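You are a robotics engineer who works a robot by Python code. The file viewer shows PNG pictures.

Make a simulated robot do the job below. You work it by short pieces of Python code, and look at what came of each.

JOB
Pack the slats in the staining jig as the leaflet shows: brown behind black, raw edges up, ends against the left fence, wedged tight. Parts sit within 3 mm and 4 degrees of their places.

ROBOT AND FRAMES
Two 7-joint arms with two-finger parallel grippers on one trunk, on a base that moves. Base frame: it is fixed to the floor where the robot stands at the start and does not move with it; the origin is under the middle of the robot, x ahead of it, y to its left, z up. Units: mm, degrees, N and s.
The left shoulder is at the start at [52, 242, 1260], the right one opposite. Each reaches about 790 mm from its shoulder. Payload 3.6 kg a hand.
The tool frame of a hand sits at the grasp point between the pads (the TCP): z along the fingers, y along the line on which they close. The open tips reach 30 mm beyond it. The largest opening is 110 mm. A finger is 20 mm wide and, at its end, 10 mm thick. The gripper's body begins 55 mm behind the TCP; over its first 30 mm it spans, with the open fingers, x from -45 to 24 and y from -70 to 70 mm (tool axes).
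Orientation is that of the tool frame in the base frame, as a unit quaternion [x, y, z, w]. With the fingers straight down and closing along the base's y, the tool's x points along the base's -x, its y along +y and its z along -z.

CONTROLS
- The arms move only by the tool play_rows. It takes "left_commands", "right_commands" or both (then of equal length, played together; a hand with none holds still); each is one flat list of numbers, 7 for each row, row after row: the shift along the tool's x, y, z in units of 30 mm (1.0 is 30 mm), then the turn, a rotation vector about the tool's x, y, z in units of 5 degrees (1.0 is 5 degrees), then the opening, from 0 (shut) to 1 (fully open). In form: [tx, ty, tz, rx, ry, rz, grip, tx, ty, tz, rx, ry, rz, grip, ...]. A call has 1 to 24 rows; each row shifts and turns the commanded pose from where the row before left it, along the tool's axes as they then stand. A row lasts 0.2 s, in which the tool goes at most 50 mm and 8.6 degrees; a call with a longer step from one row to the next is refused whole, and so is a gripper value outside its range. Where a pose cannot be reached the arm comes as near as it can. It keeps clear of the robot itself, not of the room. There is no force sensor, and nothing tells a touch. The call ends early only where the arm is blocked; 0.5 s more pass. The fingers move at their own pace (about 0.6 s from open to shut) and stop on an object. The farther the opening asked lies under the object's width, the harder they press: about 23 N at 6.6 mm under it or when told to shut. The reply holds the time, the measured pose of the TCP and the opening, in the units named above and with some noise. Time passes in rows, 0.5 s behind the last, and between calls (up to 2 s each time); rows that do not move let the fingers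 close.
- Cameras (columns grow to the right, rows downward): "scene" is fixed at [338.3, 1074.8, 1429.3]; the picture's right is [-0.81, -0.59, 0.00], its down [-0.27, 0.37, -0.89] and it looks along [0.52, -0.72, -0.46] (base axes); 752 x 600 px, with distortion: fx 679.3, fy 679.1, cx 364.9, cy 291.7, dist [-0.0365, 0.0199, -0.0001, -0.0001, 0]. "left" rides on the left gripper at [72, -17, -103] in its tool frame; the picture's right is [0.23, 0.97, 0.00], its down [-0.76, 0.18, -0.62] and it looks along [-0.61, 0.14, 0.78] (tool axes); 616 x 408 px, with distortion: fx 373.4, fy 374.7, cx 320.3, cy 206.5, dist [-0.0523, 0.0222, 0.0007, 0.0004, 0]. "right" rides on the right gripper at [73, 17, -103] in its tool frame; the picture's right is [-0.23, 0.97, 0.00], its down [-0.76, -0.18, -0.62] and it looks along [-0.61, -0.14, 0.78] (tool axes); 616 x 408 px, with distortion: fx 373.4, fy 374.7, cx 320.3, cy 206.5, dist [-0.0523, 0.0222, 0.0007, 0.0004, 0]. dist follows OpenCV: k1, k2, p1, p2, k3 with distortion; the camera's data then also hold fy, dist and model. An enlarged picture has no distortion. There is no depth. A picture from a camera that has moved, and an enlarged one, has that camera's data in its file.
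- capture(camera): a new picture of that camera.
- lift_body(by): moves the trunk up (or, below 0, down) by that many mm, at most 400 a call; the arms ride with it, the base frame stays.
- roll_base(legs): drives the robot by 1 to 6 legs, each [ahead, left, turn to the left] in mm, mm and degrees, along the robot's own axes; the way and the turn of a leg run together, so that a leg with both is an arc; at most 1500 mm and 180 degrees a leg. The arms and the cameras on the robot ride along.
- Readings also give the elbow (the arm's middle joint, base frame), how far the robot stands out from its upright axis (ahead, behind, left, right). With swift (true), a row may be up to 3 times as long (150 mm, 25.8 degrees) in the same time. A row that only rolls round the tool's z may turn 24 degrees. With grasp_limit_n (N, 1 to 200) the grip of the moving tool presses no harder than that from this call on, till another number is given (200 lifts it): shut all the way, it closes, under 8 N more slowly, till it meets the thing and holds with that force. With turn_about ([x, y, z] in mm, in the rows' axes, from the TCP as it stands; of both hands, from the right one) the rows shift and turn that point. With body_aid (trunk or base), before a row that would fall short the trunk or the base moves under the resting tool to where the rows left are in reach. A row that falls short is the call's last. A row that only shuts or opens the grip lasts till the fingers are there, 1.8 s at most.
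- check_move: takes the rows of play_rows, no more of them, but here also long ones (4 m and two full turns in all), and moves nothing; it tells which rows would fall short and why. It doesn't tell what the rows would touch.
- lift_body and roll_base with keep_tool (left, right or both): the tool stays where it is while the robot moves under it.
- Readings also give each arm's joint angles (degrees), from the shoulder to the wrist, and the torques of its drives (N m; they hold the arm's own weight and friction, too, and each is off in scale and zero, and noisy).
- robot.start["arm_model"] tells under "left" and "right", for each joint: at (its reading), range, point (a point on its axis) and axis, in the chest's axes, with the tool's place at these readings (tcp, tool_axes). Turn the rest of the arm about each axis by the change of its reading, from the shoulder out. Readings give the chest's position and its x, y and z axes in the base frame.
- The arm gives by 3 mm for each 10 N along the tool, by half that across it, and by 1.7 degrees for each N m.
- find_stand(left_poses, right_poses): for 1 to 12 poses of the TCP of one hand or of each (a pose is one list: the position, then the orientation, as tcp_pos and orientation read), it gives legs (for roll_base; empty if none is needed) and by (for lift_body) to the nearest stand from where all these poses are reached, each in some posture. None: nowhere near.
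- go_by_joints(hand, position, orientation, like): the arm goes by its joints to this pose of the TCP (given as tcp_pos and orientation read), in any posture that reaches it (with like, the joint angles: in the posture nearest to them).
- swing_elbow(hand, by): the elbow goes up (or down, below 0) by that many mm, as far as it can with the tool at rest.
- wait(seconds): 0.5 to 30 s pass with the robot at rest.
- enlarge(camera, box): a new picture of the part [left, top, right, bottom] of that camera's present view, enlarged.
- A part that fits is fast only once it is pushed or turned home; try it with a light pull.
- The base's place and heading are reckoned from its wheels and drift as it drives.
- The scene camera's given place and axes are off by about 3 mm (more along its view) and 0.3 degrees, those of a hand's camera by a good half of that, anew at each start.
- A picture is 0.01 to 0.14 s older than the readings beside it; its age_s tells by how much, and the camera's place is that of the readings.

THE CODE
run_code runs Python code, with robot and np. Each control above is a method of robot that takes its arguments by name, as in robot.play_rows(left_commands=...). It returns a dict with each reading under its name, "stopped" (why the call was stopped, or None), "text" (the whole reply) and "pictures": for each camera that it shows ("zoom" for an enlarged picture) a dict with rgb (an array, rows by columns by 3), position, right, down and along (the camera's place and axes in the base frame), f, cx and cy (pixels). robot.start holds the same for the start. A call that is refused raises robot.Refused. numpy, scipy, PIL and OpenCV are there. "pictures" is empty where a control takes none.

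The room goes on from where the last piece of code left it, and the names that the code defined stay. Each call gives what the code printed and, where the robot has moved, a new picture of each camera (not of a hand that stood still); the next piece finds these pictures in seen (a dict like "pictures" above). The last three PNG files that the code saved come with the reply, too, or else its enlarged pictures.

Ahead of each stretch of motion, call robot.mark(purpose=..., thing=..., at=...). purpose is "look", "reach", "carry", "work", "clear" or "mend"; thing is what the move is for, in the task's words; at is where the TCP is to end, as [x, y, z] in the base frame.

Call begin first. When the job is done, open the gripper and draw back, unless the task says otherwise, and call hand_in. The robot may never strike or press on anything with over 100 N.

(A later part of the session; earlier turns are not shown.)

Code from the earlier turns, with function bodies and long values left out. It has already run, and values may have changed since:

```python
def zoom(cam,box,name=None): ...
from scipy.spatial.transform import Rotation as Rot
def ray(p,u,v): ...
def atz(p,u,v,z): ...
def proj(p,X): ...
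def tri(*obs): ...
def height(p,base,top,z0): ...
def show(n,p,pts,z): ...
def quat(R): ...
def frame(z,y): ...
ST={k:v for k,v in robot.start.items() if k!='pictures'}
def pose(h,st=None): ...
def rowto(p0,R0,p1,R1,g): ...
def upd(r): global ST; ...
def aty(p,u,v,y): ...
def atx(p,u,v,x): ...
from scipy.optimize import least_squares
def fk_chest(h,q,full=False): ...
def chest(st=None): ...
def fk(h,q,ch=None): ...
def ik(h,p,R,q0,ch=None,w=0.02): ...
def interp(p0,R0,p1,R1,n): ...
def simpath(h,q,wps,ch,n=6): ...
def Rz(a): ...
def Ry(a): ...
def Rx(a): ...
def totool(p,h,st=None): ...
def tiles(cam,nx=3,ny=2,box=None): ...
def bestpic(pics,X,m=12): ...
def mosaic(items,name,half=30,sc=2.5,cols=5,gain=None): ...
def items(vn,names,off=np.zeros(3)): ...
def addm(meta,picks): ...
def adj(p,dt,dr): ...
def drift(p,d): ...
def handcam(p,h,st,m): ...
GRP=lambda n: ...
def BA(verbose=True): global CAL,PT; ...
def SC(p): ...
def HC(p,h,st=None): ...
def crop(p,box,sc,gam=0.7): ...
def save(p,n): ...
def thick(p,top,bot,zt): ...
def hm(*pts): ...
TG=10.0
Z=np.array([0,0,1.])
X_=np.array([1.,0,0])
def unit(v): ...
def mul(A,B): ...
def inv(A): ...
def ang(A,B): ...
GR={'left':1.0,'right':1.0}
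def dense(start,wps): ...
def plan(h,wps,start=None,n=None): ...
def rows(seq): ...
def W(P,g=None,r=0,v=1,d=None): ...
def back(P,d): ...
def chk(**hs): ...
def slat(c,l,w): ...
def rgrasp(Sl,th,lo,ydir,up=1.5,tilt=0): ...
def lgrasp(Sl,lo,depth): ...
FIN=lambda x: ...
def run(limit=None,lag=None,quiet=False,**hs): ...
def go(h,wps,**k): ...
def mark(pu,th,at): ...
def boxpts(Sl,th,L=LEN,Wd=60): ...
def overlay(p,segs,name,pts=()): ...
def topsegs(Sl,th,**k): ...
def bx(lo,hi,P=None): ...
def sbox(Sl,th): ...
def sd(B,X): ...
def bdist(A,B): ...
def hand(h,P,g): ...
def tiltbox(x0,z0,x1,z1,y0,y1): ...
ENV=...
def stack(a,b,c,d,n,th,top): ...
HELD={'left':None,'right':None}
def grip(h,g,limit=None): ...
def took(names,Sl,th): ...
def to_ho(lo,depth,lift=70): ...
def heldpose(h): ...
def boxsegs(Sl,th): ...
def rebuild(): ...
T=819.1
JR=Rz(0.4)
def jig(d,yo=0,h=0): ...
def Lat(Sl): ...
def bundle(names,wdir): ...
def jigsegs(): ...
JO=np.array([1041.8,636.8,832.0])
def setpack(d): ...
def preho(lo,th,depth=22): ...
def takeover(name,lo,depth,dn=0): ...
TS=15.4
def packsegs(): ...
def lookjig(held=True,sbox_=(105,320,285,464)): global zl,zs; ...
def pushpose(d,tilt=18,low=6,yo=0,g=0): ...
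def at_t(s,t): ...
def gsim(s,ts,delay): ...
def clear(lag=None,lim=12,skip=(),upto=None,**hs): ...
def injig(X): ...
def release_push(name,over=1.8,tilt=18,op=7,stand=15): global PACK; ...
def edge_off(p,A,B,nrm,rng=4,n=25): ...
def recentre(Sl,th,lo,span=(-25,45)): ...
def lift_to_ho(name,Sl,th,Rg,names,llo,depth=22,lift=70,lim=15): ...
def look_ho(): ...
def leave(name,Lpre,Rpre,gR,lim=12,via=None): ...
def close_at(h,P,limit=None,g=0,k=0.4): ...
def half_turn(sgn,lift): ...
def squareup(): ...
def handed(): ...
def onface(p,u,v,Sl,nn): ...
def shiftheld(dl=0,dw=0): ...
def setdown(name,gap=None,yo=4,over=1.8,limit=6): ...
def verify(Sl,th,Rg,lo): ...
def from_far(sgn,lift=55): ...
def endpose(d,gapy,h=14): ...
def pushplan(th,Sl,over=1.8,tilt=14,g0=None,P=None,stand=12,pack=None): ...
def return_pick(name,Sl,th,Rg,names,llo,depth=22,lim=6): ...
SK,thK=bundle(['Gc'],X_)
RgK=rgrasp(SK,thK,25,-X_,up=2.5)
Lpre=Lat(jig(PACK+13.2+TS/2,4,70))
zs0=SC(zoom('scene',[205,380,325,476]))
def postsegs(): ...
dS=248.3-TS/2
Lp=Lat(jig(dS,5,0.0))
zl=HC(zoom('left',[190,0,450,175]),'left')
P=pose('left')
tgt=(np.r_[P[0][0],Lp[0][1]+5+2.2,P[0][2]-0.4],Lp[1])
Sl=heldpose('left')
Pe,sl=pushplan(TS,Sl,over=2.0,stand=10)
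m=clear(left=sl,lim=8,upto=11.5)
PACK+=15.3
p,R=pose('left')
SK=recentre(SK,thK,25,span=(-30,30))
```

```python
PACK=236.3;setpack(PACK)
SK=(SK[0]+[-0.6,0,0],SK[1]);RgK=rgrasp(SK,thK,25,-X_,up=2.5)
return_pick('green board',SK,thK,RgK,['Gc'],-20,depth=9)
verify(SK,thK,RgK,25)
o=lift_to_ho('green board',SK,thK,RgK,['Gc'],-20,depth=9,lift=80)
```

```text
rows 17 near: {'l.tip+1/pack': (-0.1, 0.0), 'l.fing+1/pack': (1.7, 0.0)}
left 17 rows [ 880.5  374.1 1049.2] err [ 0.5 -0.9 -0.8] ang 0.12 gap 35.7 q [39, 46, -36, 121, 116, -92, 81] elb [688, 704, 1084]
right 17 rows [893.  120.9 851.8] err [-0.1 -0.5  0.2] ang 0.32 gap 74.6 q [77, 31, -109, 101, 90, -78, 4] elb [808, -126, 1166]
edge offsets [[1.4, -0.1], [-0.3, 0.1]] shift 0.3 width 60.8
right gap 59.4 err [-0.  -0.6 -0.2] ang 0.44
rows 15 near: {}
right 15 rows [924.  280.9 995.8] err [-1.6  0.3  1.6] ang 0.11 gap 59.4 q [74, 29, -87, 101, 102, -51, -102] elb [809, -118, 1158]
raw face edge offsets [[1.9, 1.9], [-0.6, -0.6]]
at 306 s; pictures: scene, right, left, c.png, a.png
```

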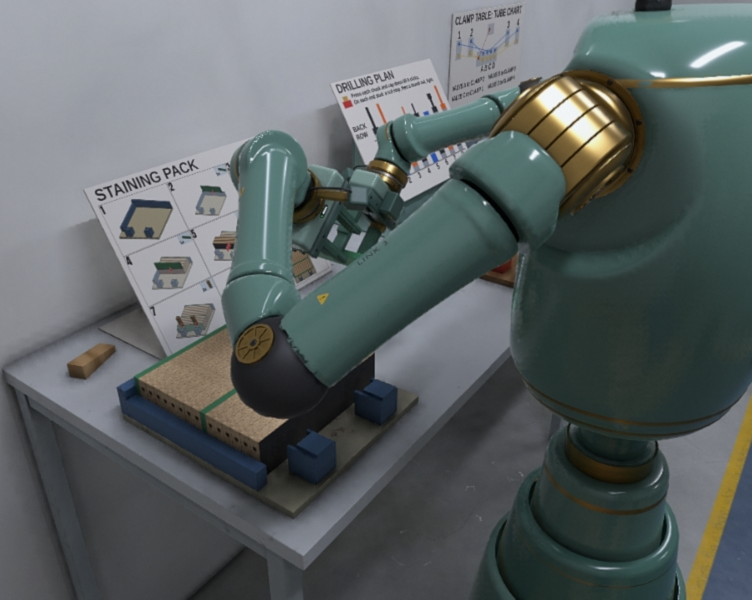

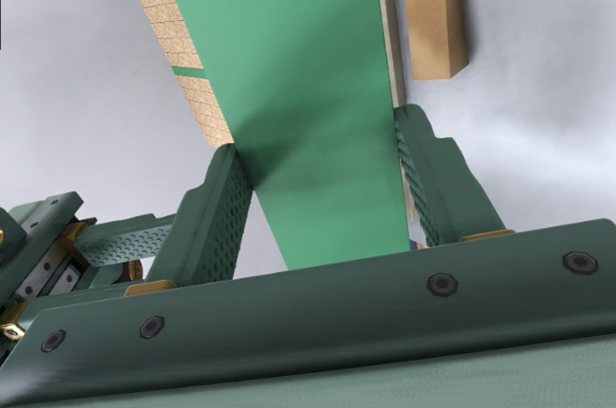

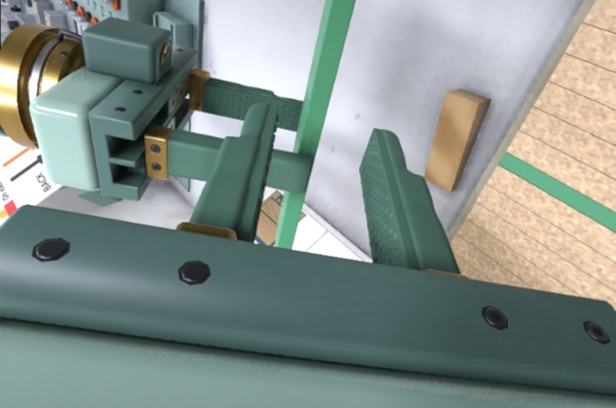

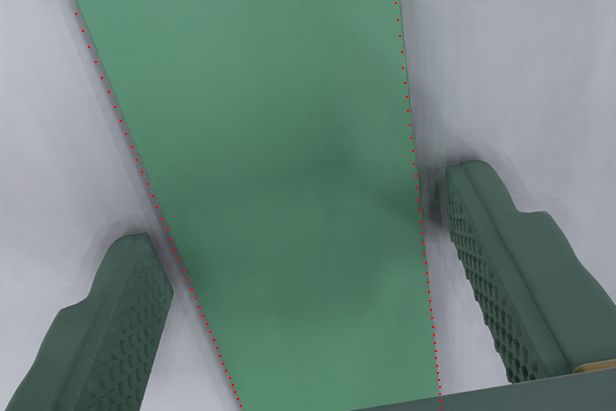

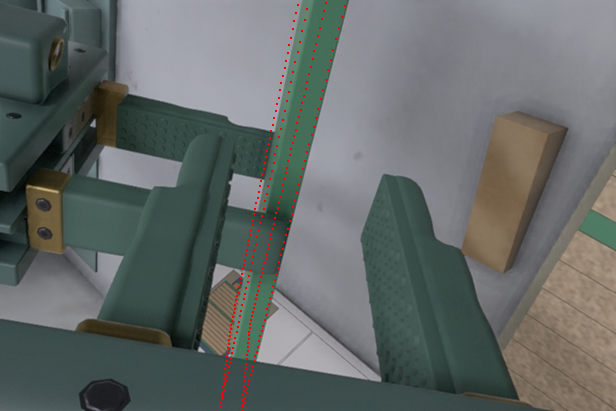

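```python
takeover('green board',-20,9,dn=-0.3)
assert 8.5<ST['left_finger_gap']<11
WL=85.;WW=28.6;W0=25.3;W1_=12.
def wedge(thick,thin):
    w=unit(np.r_[np.array(thick)[:2]-np.array(thin)[:2],0]);return (np.r_[np.array(thick)[:2],T],np.stack([np.cross(w,Z),w,Z],1))
def wsegs(Wg):
    f=lambda a,w,n:Wg[0]+Wg[1]@np.array([a*WW/2,w,n]);s=[]
    for a in(1,-1): s+=[(f(a,0,W0),f(a,-WL,W1_)),(f(a,0,0),f(a,-WL,0)),(f(a,0,0),f(a,0,W0)),(f(a,-WL,0),f(a,-WL,W1_))]
    return s+[(f(1,0,W0),f(-1,0,W0)),(f(1,-WL,W1_),f(-1,-WL,W1_)),(f(1,-WL,0),f(-1,-WL,0))]
def wtop(Wg,s,xsign,up=2.5,tilt=0):
    "grasp from above, s from the thick end; tool x along xsign*w; tilt leans the hand toward the thick end"
    a,w,n=Wg[1].T;z=-n*np.cos(np.radians(tilt))-w*np.sin(np.radians(tilt));x=xsign*w
    tip=Wg[0]-w*s+n*(up+10*abs(np.sin(np.radians(tilt))));return (tip-30*z,frame(z,np.cross(z,x)))
WA=wedge((PT['Wnl']+PT['Wnr'])/2,(PT['Wfl']+PT['Wfr'])/2);RgW=wtop(WA,52,-1,up=3);print(WA[0],RgW[0])
Lpre=Lat(jig(PACK+2.5+TG/2,5,70))
th=TG;Pr=pose('right');Pl=pose('left')
def mk(g0):
    Pr=pose('right');Pl=pose('left')
    return plan('right',[W(back(Pr,45),g=.72,r=22),W(back(RgW,80),d=[5,-70,20],r=30,v=.55),W(back(RgW,80),g=38/110,v=.4)],start=Pr+(g0,)),plan('left',[W(Pl,d=[0,40,8],r=40),W(Lpre)])
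sr,sl=mk(.72);lag={'left':3};clear(right=sr,left=sl,lag=lag,lim=40,skip=('pack','w1','jig','table'));print(len(sr),len(sl))
```

```text
rows 3 near: {}
left 3 rows [ 878.4  335.9 1012.1] err [ 0.1 -0.6 -0.3] ang 0.16 gap 35.7 q [37, 39, -40, 119, 106, -89, 81] elb [692, 675, 1056]
left gap 9.5 err [-1.   1.2  0.4] ang 0.06
in left [-20.7  -0.5  52.1] ang [ 0.   0.1 -0.1]
[896.4 333.  819.1] [948.  339.2 852.1]
rows 17 near: {'l.load/r.tip-1': (-3.2, 10.5), 'l.load/r.fing-1': (1.2, 11.0), 'l.load/r.body': (4.5, 13.0), 'l.load/r.tip+1': (9.7, 0.0), 'l.load/postL': (22.9, 15.5), 'l.load/r.fing+1': (23.2, 0.0), 'l.load/postR': (25.8, 19.0), 'l.tip-1/r.tip-1': (26.7, 0.0), 'l.fing-1/r.tip-1': (26.8, 0.0)}
16 15
at 308 s; pictures: scene, left, a.png
```

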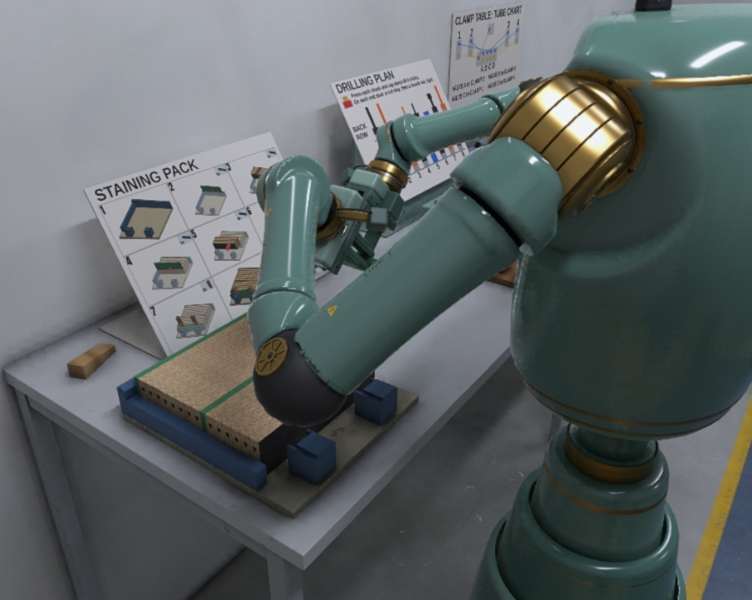

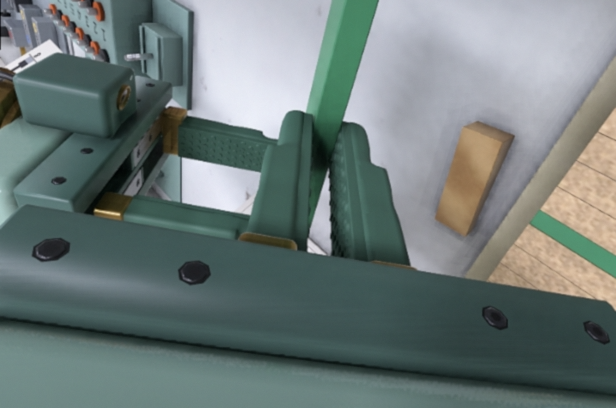

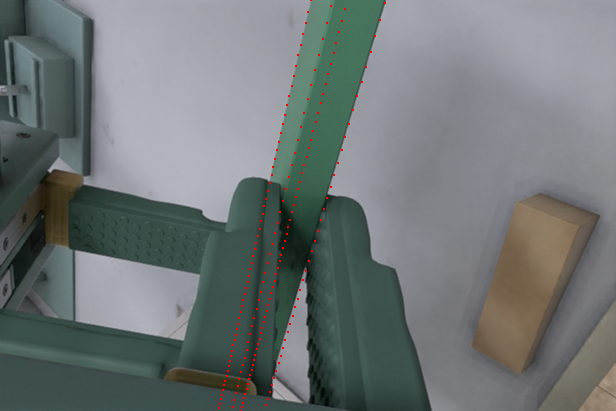

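```python
print(ST['t'], pose('left')[0], ST['left_finger_gap'], pose('right')[0], ST['right_finger_gap'], GR, HELD['right'])
def mk(g0):
    Pr=pose('right');Pl=pose('left');pre=back(RgW,80)
    return plan('right',[W(back(Pr,45),g=.72,r=22),W((pre[0],Rx(25)@pre[1]),d=[15,-140,70],r=25,v=.45),W(pre,d=[10,-80,30],r=30,v=.3),W(pre,g=38/110,v=.45)],start=Pr+(g0,)),plan('left',[W(Pl,d=[0,40,8],r=40),W(Lpre)])
sr,sl=mk(.72);lag={'left':3};clear(right=sr,left=sl,lag=lag,lim=45,skip=('pack','w1','jig','table'));print(len(sr),len(sl))
```

```text
308.3 [ 877.2  337.6 1012.6] 9.5 [923.7 280.8 995.6] 59.4 {'left': 0, 'right': 0.0} None
rows 20 near: {'l.load/r.tip-1': (9.2, 1.5), 'l.load/r.tip+1': (9.7, 0.0), 'l.load/postL': (22.9, 15.5), 'l.load/r.fing-1': (23.1, 0.0), 'l.load/r.fing+1': (23.2, 0.0), 'l.load/postR': (25.7, 19.5), 'l.tip-1/r.tip-1': (26.7, 0.0), 'l.fing-1/r.tip-1': (26.8, 0.0), 'l.tip+1/r.tip-1': (27.0, 0.0)}
21 15
at 308 s; pictures: none, as the robot has not moved
```

```python
mark('carry','green board',Lpre[0]);grip('right',.72);sr,sl=mk(.72);run(right=sr,left=sl,lag=lag)
zs0=SC(zoom('scene',[205,380,325,476]));overlay(zs0,boxsegs(heldpose('left'),TG)+packsegs(),'c.png')
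zl=HC(zoom('left',[190,0,450,175]),'left');overlay(zl,boxsegs(heldpose('left'),TG)+packsegs()+postsegs(),'b.png')
zr=HC(zoom('right',[190,30,470,220]),'right');overlay(zr,wsegs(WA),'a.png')
```

```text
right gap 79.6 [925.5 280.6 994.6]
right 20 rows [948.8 340.5 931.7] err [ 0.8  1.3 -0.4] ang 0.14 gap 38.2 q [86, -9, -105, 63, 113, -88, -88] elb [838, 82, 1204]
left 20 rows [798.4 528.  984.5] err [-0.3 -0.7  0.4] ang 0.26 gap 9.5 q [31, 62, -38, 137, 112, -128, 16] elb [633, 761, 1125]
at 313 s; pictures: scene, right, left, c.png, b.png, a.png
```

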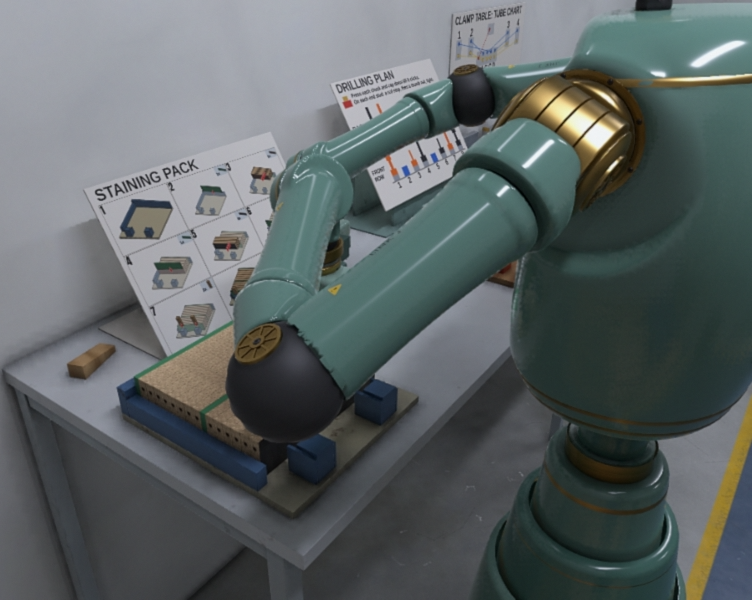

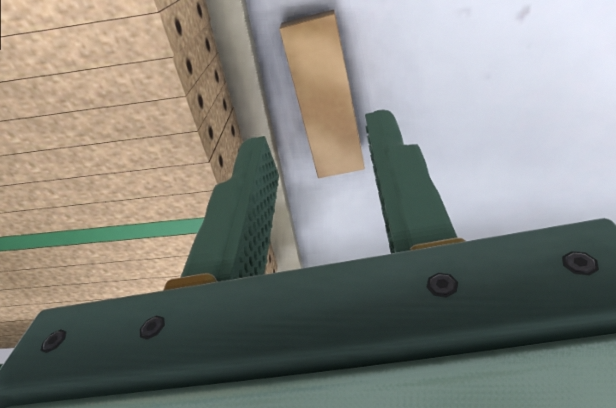

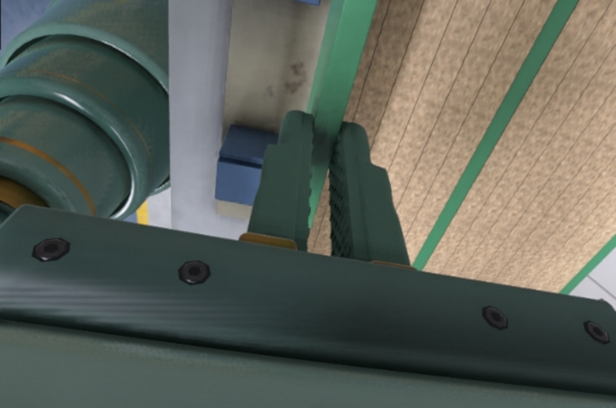

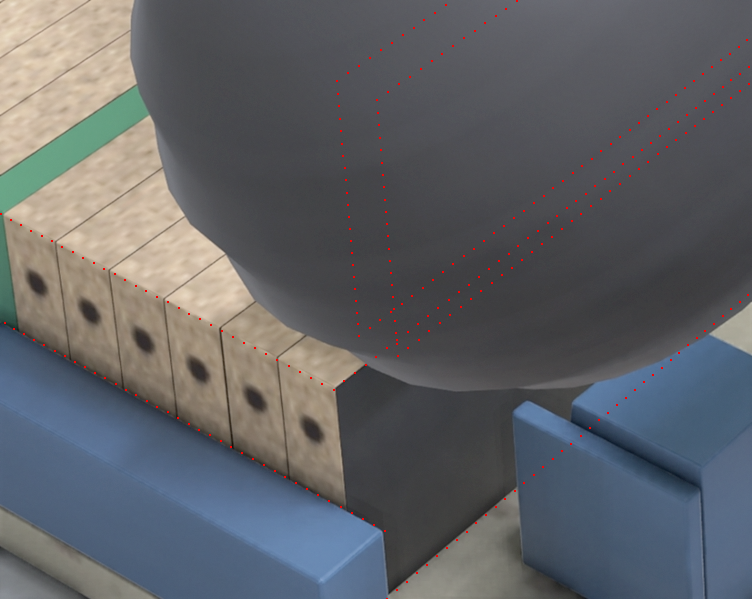

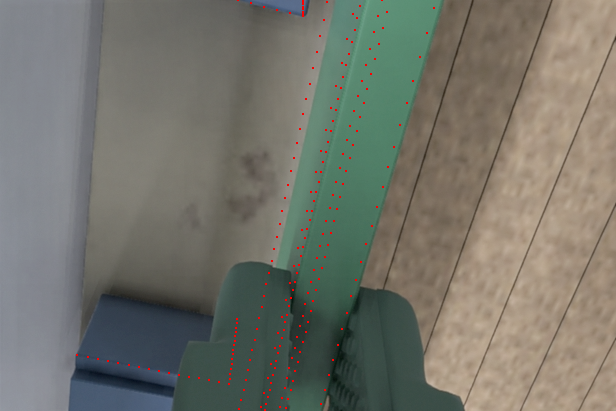

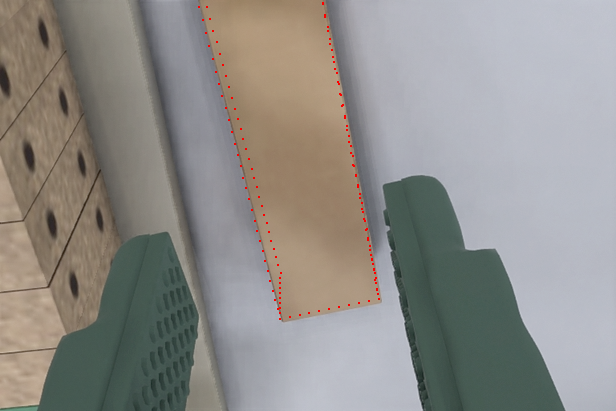

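```python
dS=244.4;Lp=Lat(jig(dS,5,9.6));mark('carry','green board',Lp[0])
go('left',[W(Lp,d=[0,0,37],v=.25)])
print('d now',-injig(heldpose('left')[0])[0],np.degrees(Rot.from_matrix(pose('left')[1]@Lp[1].T).as_rotvec()))
assert abs(pose('left')[0][0]-Lp[0][0])<1.8 and abs(pose('left')[0][2]-Lp[0][2]-37)<2.5
go('left',[W(Lp,v=.2)])
print('d now',-injig(heldpose('left')[0])[0])
zs0=SC(zoom('scene',[205,400,325,496]));overlay(zs0,boxsegs(heldpose('left'),TG)+packsegs(),'c.png')
zl=HC(zoom('left',[190,0,450,175]),'left');overlay(zl,boxsegs(heldpose('left'),TG)+packsegs()+postsegs(),'b.png')
```

```text
left 3 rows [798.8 529.9 958.7] err [ 0.7  1.2 -2. ] ang 0.34 gap 9.5 q [25, 61, -36, 136, 105, -124, 11] elb [619, 756, 1112]
d now 243.47362458038592 [-0.1 -0.3 -0.1]
left 4 rows [798.1 528.  925.4] err [-0.  -0.7  1.7] ang 0.30 gap 9.5 q [19, 58, -35, 132, 96, -121, 6] elb [608, 748, 1089]
d now 244.2609407089287
at 316 s; pictures: scene, left, c.png, b.png
```

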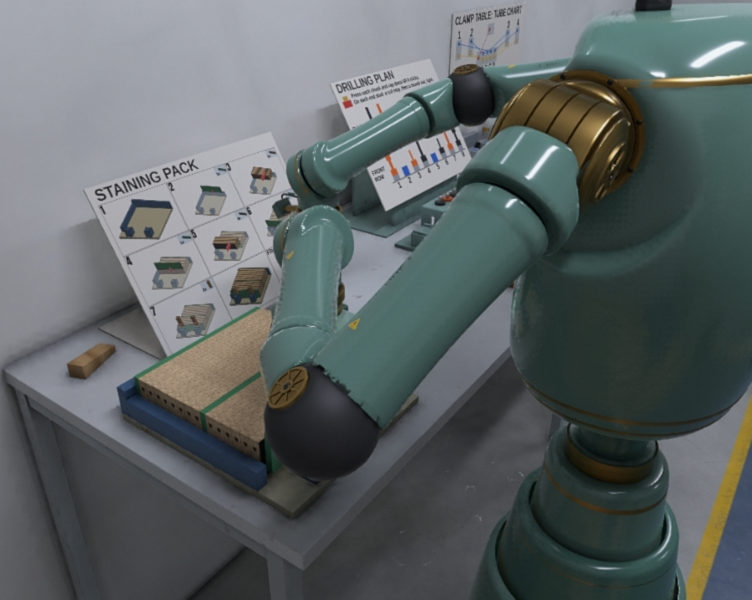

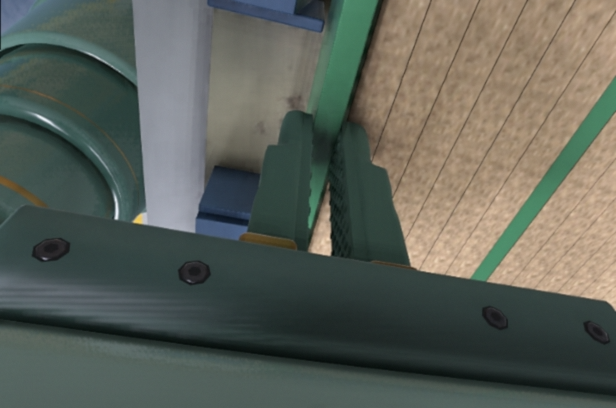

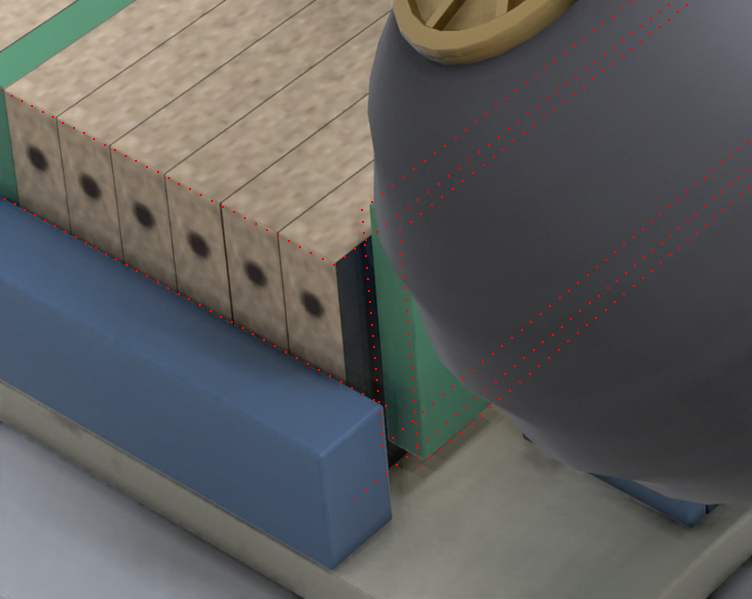

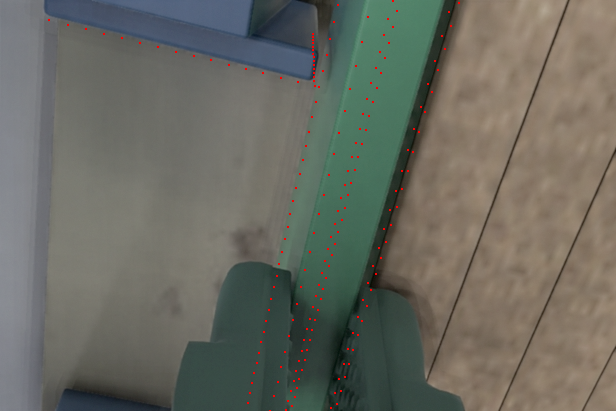

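```python
print(onface(zs0,426,459,heldpose('left'),5))
P=pose('left');tgt=(P[0]+[2.8,8.8,-2.0],Lp[1]);mark('carry','green board',tgt[0])
go('left',[W(tgt,v=.07)])
zs0=SC(zoom('scene',[215,410,305,482]));overlay(zs0,packsegs(),'c.png')
grip('left',0,limit=1)
zs1_=SC(zoom('scene',[215,410,305,482]));overlay(zs1_,packsegs(),'b.png')
```

```text
[-120.4  -29.3    5. ]
left 3 rows [801.  535.4 923.8] err [ 0.1 -1.4  0.4] ang 0.63 gap 9.5 q [19, 58, -34, 131, 97, -120, 3] elb [602, 744, 1092]
left gap 10.3 [800.8 535.9 923.5]
at 317 s; pictures: scene, left, c.png, b.png
```

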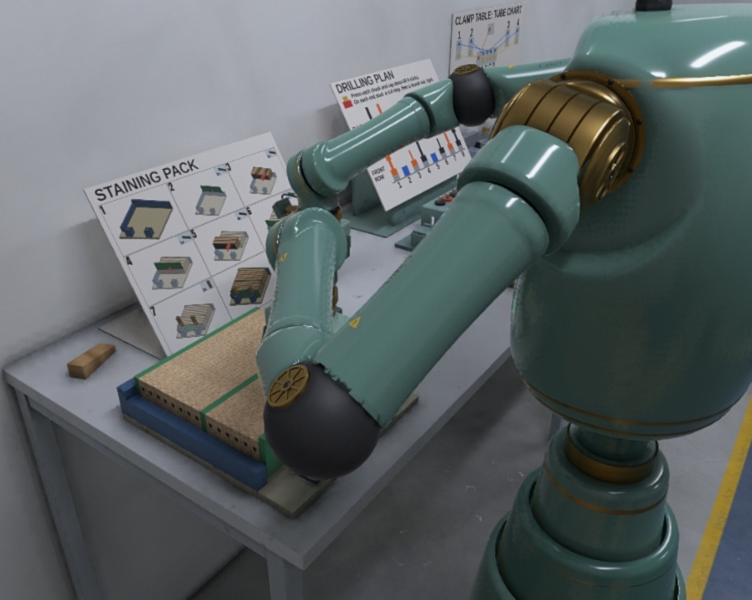

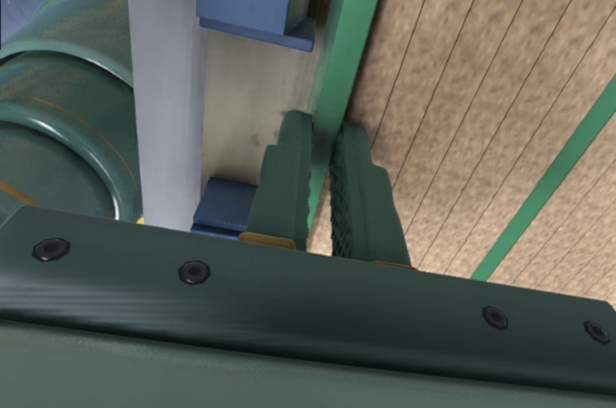

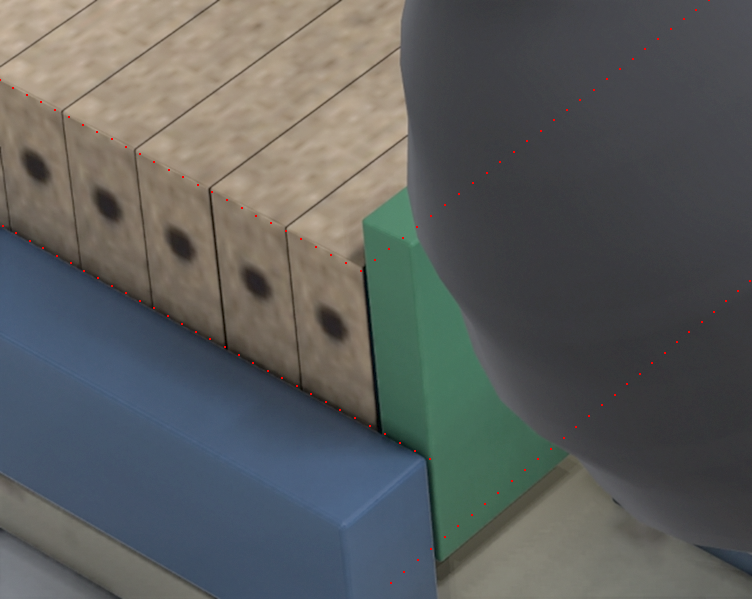

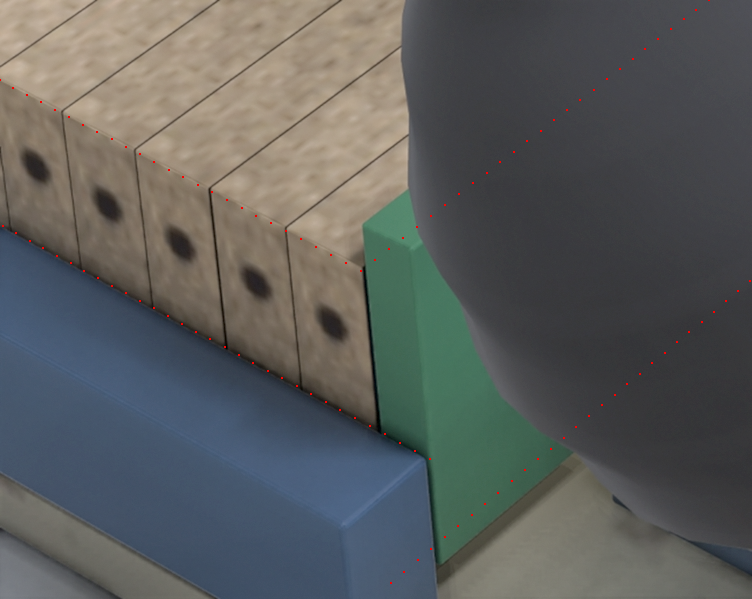

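```python
mark('clear','green board',pose('left')[0])
grip('left',14.5/110,limit=200);HELD['left']=None;PACK=246.3;setpack(PACK)
zs1_=SC(zoom('scene',[215,410,305,482]));overlay(zs1_,packsegs(),'b.png')
zl=HC(zoom('left',[190,0,450,175]),'left');overlay(zl,packsegs()+postsegs(),'a.png')
```

```text
left gap 15.0 [801.9 535.5 921.8]
at 318 s; pictures: scene, left, b.png, a.png
```

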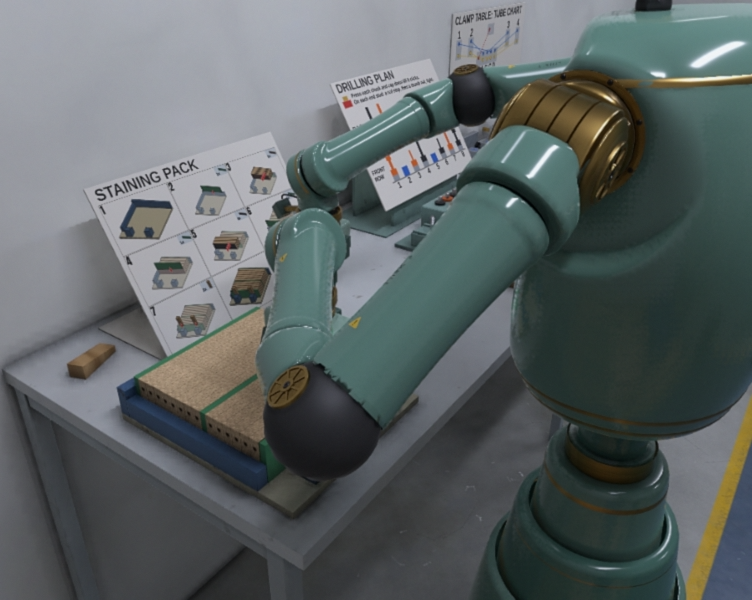

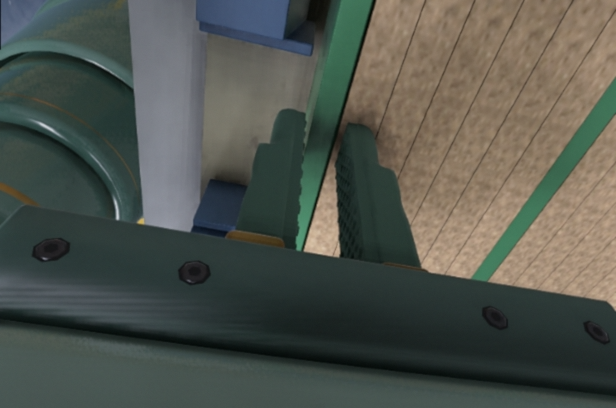

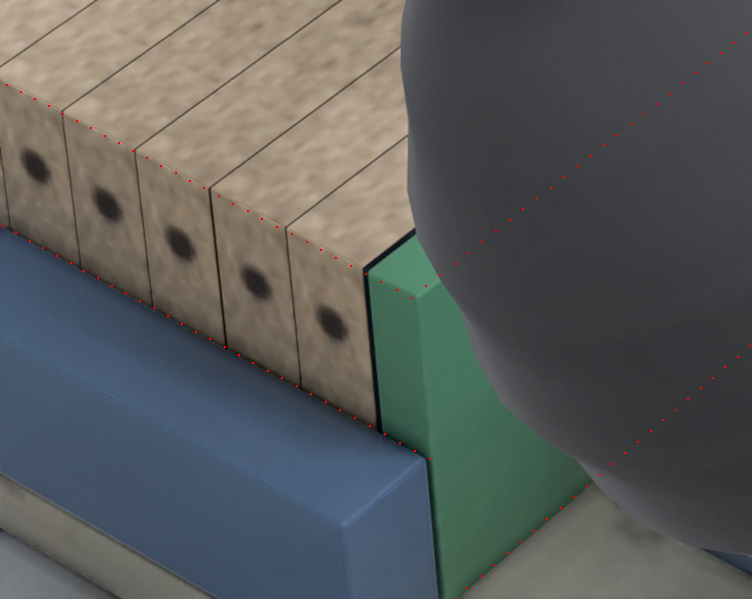

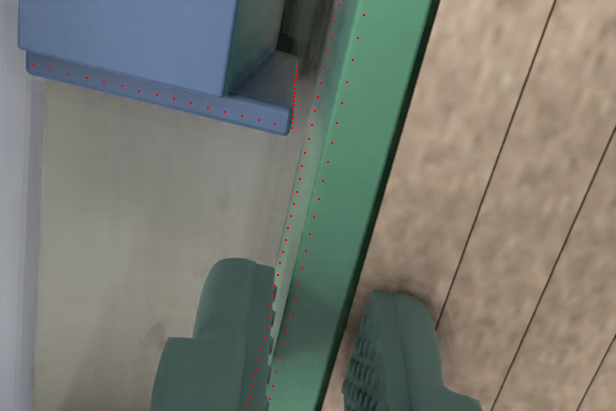

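```python
def wbox(Wg): return bx([-WW/2,-WL,0],[WW/2,0,W0],Wg)
def wend(Wg,xsign,depth=22):
    a,w,n=Wg[1].T;z=-w;x=xsign*n;return (Wg[0]+n*12+w*(30-depth),frame(z,np.cross(z,x)))
def wjig(y,htop,d=None):
    return (JO+JR@np.array([-(d or PACK),y,htop]),JR@np.stack([np.cross(Z,-X_),Z,-X_],1))
YL=-53.5;YR=-193.2
HW=(np.array([885,300,1005.]),Rz(-35)@Rx(45))
RgW=wtop(WA,52,-1,up=3);Rh=mul(HW,mul(inv(WA),RgW));Lh=wend(HW,1);Lf=wend(wjig(YL,98),1)
print(Rh[0],Lh[0],Lf[0])
simpath('left',ST['left_joint angles'],[('pre',*back(Lh,50)),('ho',*Lh),('up',*back(Lf,60)),('in',*Lf)],chest())
simpath('right',ST['right_joint angles'],[('pick',*RgW),('up',*back(RgW,90)),('ho',*Rh),('out',*back(Rh,50))],chest())
Pl=pose('left');Pr=pose('right')
print(chk(right=[W(RgW),W(back(RgW,90)),W(Rh),W(Rh),W(Rh),W(back(Rh,50))],left=[W(Pl,d=[0,0,30]),W(Pl,d=[0,0,30]),W(Pl,d=[0,0,30]),W(back(Lh,50),g=.4),W(Lh,g=.4),W(Lh,g=.26),W(back(Lf,60)),W(Lf),W(back(Lf,-10))]))
```

```text
[850.5 250.8 991.6] [ 883.4  297.7 1019.1] [783.9 581.5 938. ]
pre        [ 74.  37. -73.  95. 145. -96. 137.] err 0.0 elbow [ 791.  655. 1171.]
ho         [ 69.  34. -74.  97. 137. -90. 137.] err 0.0 elbow [ 790.  642. 1148.]
up         [ 62.  84. -73. 138. 106. -99.  85.] err 0.0 elbow [ 597.  797. 1234.]
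in         [ 55.  80. -77. 133.  92. -90.  82.] err 0.0 elbow [ 606.  793. 1213.]
pick       [  75.  -13. -108.   50.  106.  -81.  -97.] err 0.0 elbow [ 818.  105. 1153.]
up         [  87.   -8. -104.   64.  114.  -89.  -87.] err 0.0 elbow [ 841.   82. 1210.]
ho         [ 59.  35. -84. 132.  49. -74.  64.] err 0.0 elbow [ 764. -148. 1105.]
out        [ 63.  41. -83. 141.  55. -78.  67.] err 0.0 elbow [ 758. -176. 1127.]
every row is in reach
at 318 s; pictures: scene
```

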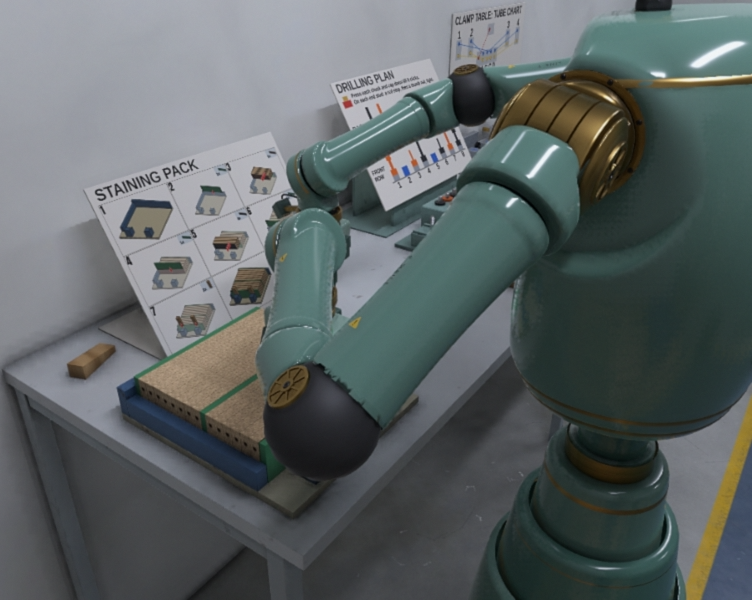

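```python
HW=(np.array([915,300,1005.]),Rz(-35)@Rx(45))
ENV.pop('w1',None);ENV['jig']=bx([-303,-262.5,-13],[17,17,-1],(JO,JR))
WA=(WA[0]+[-0.5,-0.5,0],WA[1]);RgW=wtop(WA,52,-1,up=3)
sr=plan('right',[W(back(RgW,30),v=.7),W(RgW,v=.25)]);sl=plan('left',[W(pose('left'),d=[0,0,30],v=.4)])
ENV['w']=wbox(WA);m=clear(right=sr,left=sl,lim=16,skip=('table',));ENV.pop('w')
mark('reach','wedge',RgW[0]);run(right=sr,left=sl)
zr=HC(zoom('right',[170,0,470,270]),'right');overlay(zr,wsegs(WA),'a.png')
```

```text
rows 5 near: {'l.tip+1/pack': (-0.4, 0.0), 'l.tip-1/pack': (1.8, 0.0), 'r.tip+1/w': (4.7, 4.5), 'r.tip-1/w': (4.7, 4.5), 'r.tip-1/jig': (5.0, 5.5), 'r.fing+1/w': (7.8, 7.0), 'r.fing-1/w': (7.8, 7.0), 'r.body/pack': (15.6, 7.0)}
right 5 rows [947.8 338.7 853.9] err [ 0.3 -0.   1.8] ang 0.12 gap 38.2 q [76, -13, -108, 51, 106, -81, -96] elb [819, 104, 1155]
left 5 rows [800.5 537.6 953.9] err [-1.4  2.1  2.1] ang 0.26 gap 15.0 q [24, 61, -36, 134, 104, -123, 8] elb [613, 755, 1114]
at 319 s; pictures: scene, right, left, a.png
```

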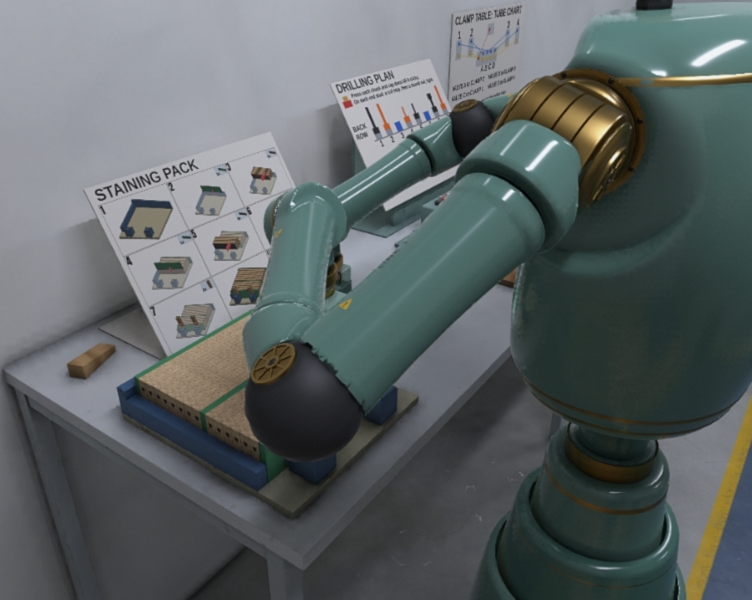

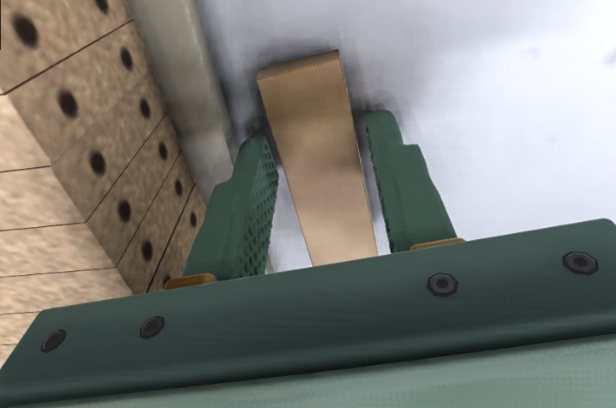

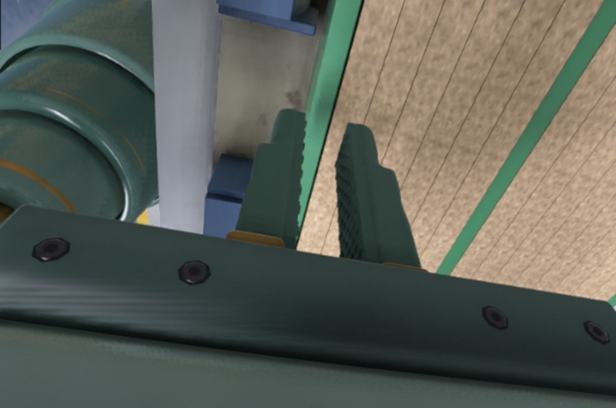

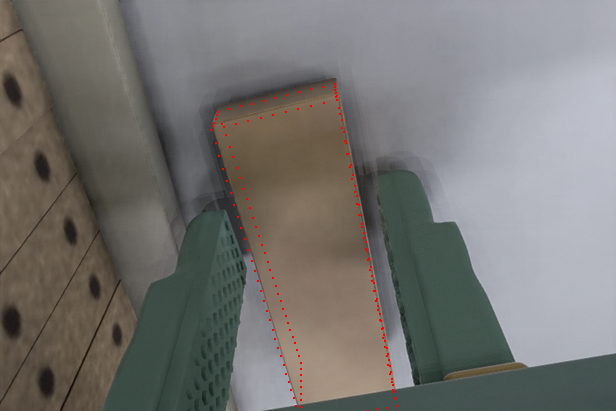

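```python
_sbox=sbox
def sbox(Sl,th): return wbox(Sl) if th=='w' else _sbox(Sl,th)
WA=(WA[0]-WA[1][:,1]*1.0,WA[1])
close_at('right',RgW);assert 26<ST['right_finger_gap']<31
rel=mul(inv(pose('right')),WA);rel[0][1]=0;HELD['right']=(rel,'w',WW)
P=pose('right');Rh=mul(HW,inv(rel));Lh=wend(HW,1);Pl=pose('left')
sr=plan('right',[W(P,d=[0,-1,14],v=.4),W(P,d=[0,-12,85],r=30),W(Rh)])
sl=plan('left',[W((np.array([860,480,1040.]),Rz(60)@Pl[1]),r=50,g=.4),W(back(Lh,50),g=48/110)])
lag={'left':max(0,len(sr)-len(sl))+3};print(len(sr),len(sl));m=clear(right=sr,left=sl,lag=lag,lim=40,skip=('table','jig'))
```

```text
right gap 28.1 err [-0.2  2.   0.2] ang 0.12
21 21
rows 23 near: {'r.body/pack': (15.3, 0.0), 'r.fing-1/pack': (19.7, 0.0), 'r.tip-1/pack': (24.7, 0.0), 'l.tip-1/r.load': (29.4, 23.5), 'l.tip+1/r.load': (29.8, 25.0), 'l.tip+1/pack': (31.7, 0.0), 'r.load/pack': (31.9, 0.0), 'l.tip-1/pack': (32.0, 0.0)}
at 320 s; pictures: scene, right
```

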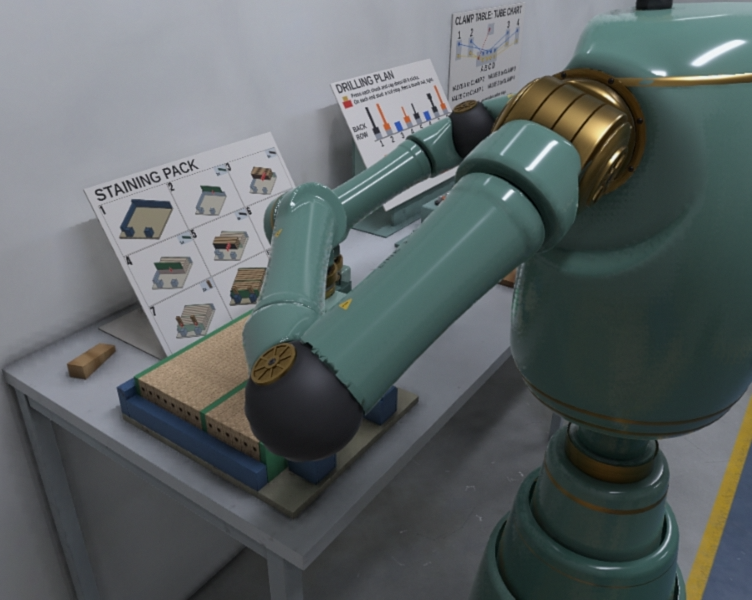

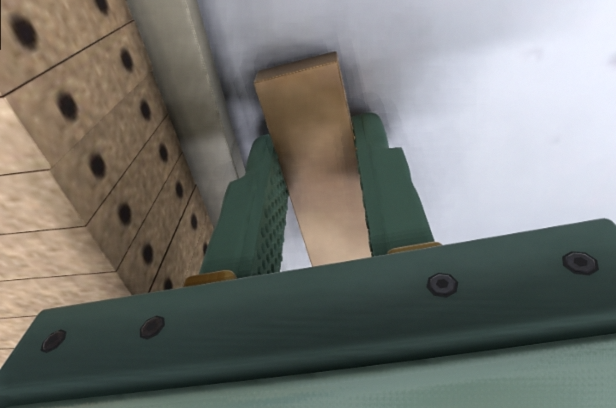

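```python
mark('carry','wedge',Rh[0]);run(right=sr,left=sl,lag=lag)
zl=HC(zoom('left',[200,20,460,230]),'left');overlay(zl,wsegs(heldpose('right')),'a.png')
```

```text
right 23 rows [881.4 250.2 992.6] err [ 0.6 -1.   0.2] ang 0.25 gap 28.0 q [69, 36, -91, 127, 49, -64, 64] elb [784, -151, 1141]
left 23 rows [ 934.3  325.3 1054.8] err [ 0.6 -1.3  0.3] ang 0.29 gap 46.7 q [72, 32, -68, 86, 146, -103, 138] elb [803, 634, 1162]
at 325 s; pictures: scene, right, left, a.png
```

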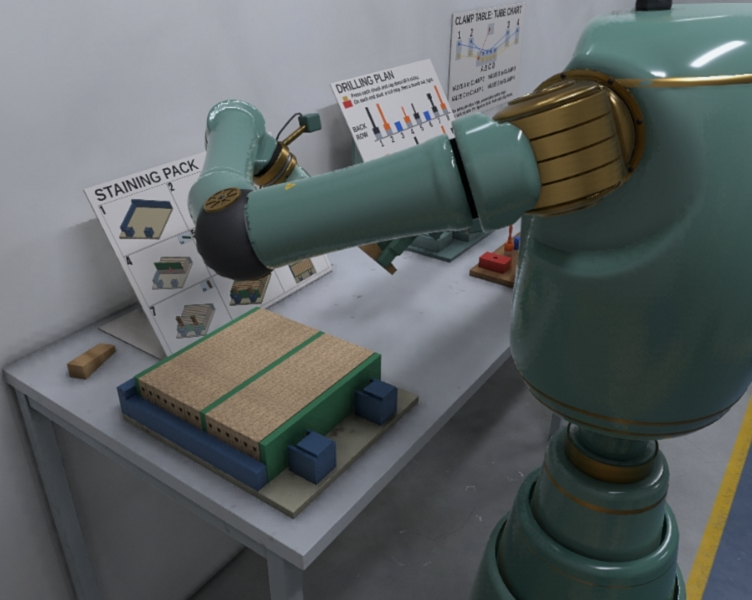

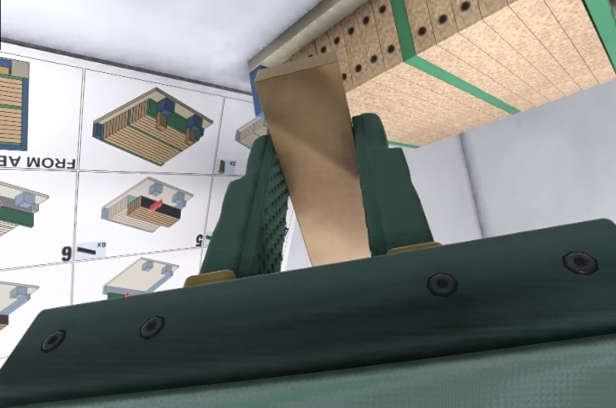

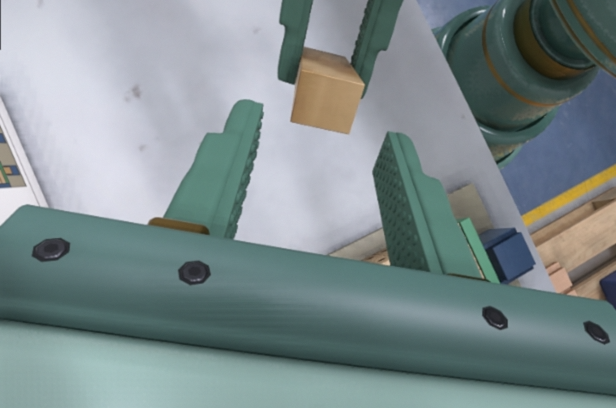

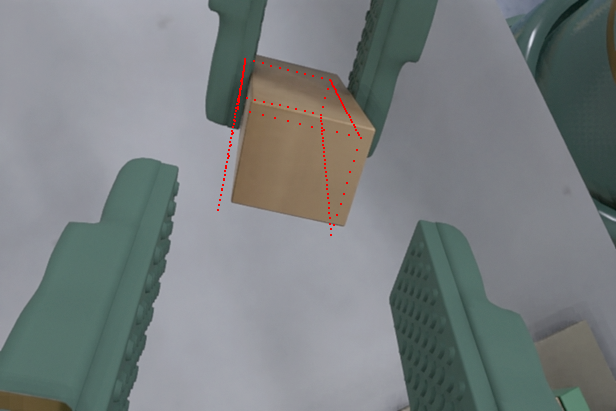

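```python
def fitw(p,Wg,obs,dof=(0,1,2),sig=(4,2,4,1.5,.5,.5)):
    def P_(x): return (Wg[0]+Wg[1]@x[:3],Wg[1]@Rot.from_rotvec(np.radians(x[3:])).as_matrix())
    def f(x):
        P=P_(x);return np.r_[np.concatenate([(proj(p,P[0]+P[1]@np.array(c))[0]-uv)/1.5 for c,uv in obs]),x/np.array(sig)]
    s=least_squares(f,np.zeros(6));print('fit',s.x,'rms px',np.sqrt(np.mean(s.fun[:-6]**2))*1.5);return P_(s.x)
Wg=heldpose('right');sg=np.sign(Wg[1][:,0]@zl['right']);h=WW/2*sg
Wf=fitw(zl,Wg,[((-h,0,W0),(250,101)),((h,0,W0),(375,128)),((-h,0,0),(232,202)),((h,0,0),(345,226)),((-h,-WL,W1_),(254,57)),((h,-WL,W1_),(336,74))])
Wf=(Wg[0]+(Wf[0]-Wg[0])*0.75,Wg[1]);HELD['right']=(mul(inv(pose('right')),Wf),'w',WW)
Lh=wend(Wf,1,depth=23);sl=plan('left',[W(back(Lh,25)),W(Lh,v=.35)]);assert clear(left=sl,lim=25)>4
mark('reach','wedge',Lh[0]);run(left=sl)
close_at('left',wend(heldpose('right'),1,depth=23));assert 26<ST['left_finger_gap']<31
zl=HC(zoom('left',[220,40,440,260]),'left');overlay(zl,wsegs(heldpose('right')),'a.png')
print(mul(inv(pose('left')),heldpose('right'))[0])
```

```text
fit [-2.8 -1.   2.4  0.6  0.4  0.3] rms px 0.988492151598523
rows 4 near: {'l.tip+1/r.load': (9.5, 3.5), 'l.tip-1/r.load': (9.7, 4.5), 'l.fing+1/r.load': (11.2, 6.0), 'l.fing-1/r.load': (11.2, 6.0), 'l.tip-1/r.tip-1': (17.7, 6.0), 'l.tip+1/r.tip+1': (17.8, 6.0), 'l.tip+1/r.fing+1': (19.3, 6.0), 'l.tip-1/r.fing-1': (19.3, 6.0)}
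left 4 rows [ 910.8  296.  1019.5] err [-0.   0.2  0. ] ang 0.29 gap 46.7 q [67, 30, -69, 90, 138, -97, 137] elb [799, 622, 1136]
left gap 28.0 err [ 0.2 -0.6 -1.2] ang 0.33
[-11.2   0.8   5.4]
at 327 s; pictures: scene, left, a.png
```

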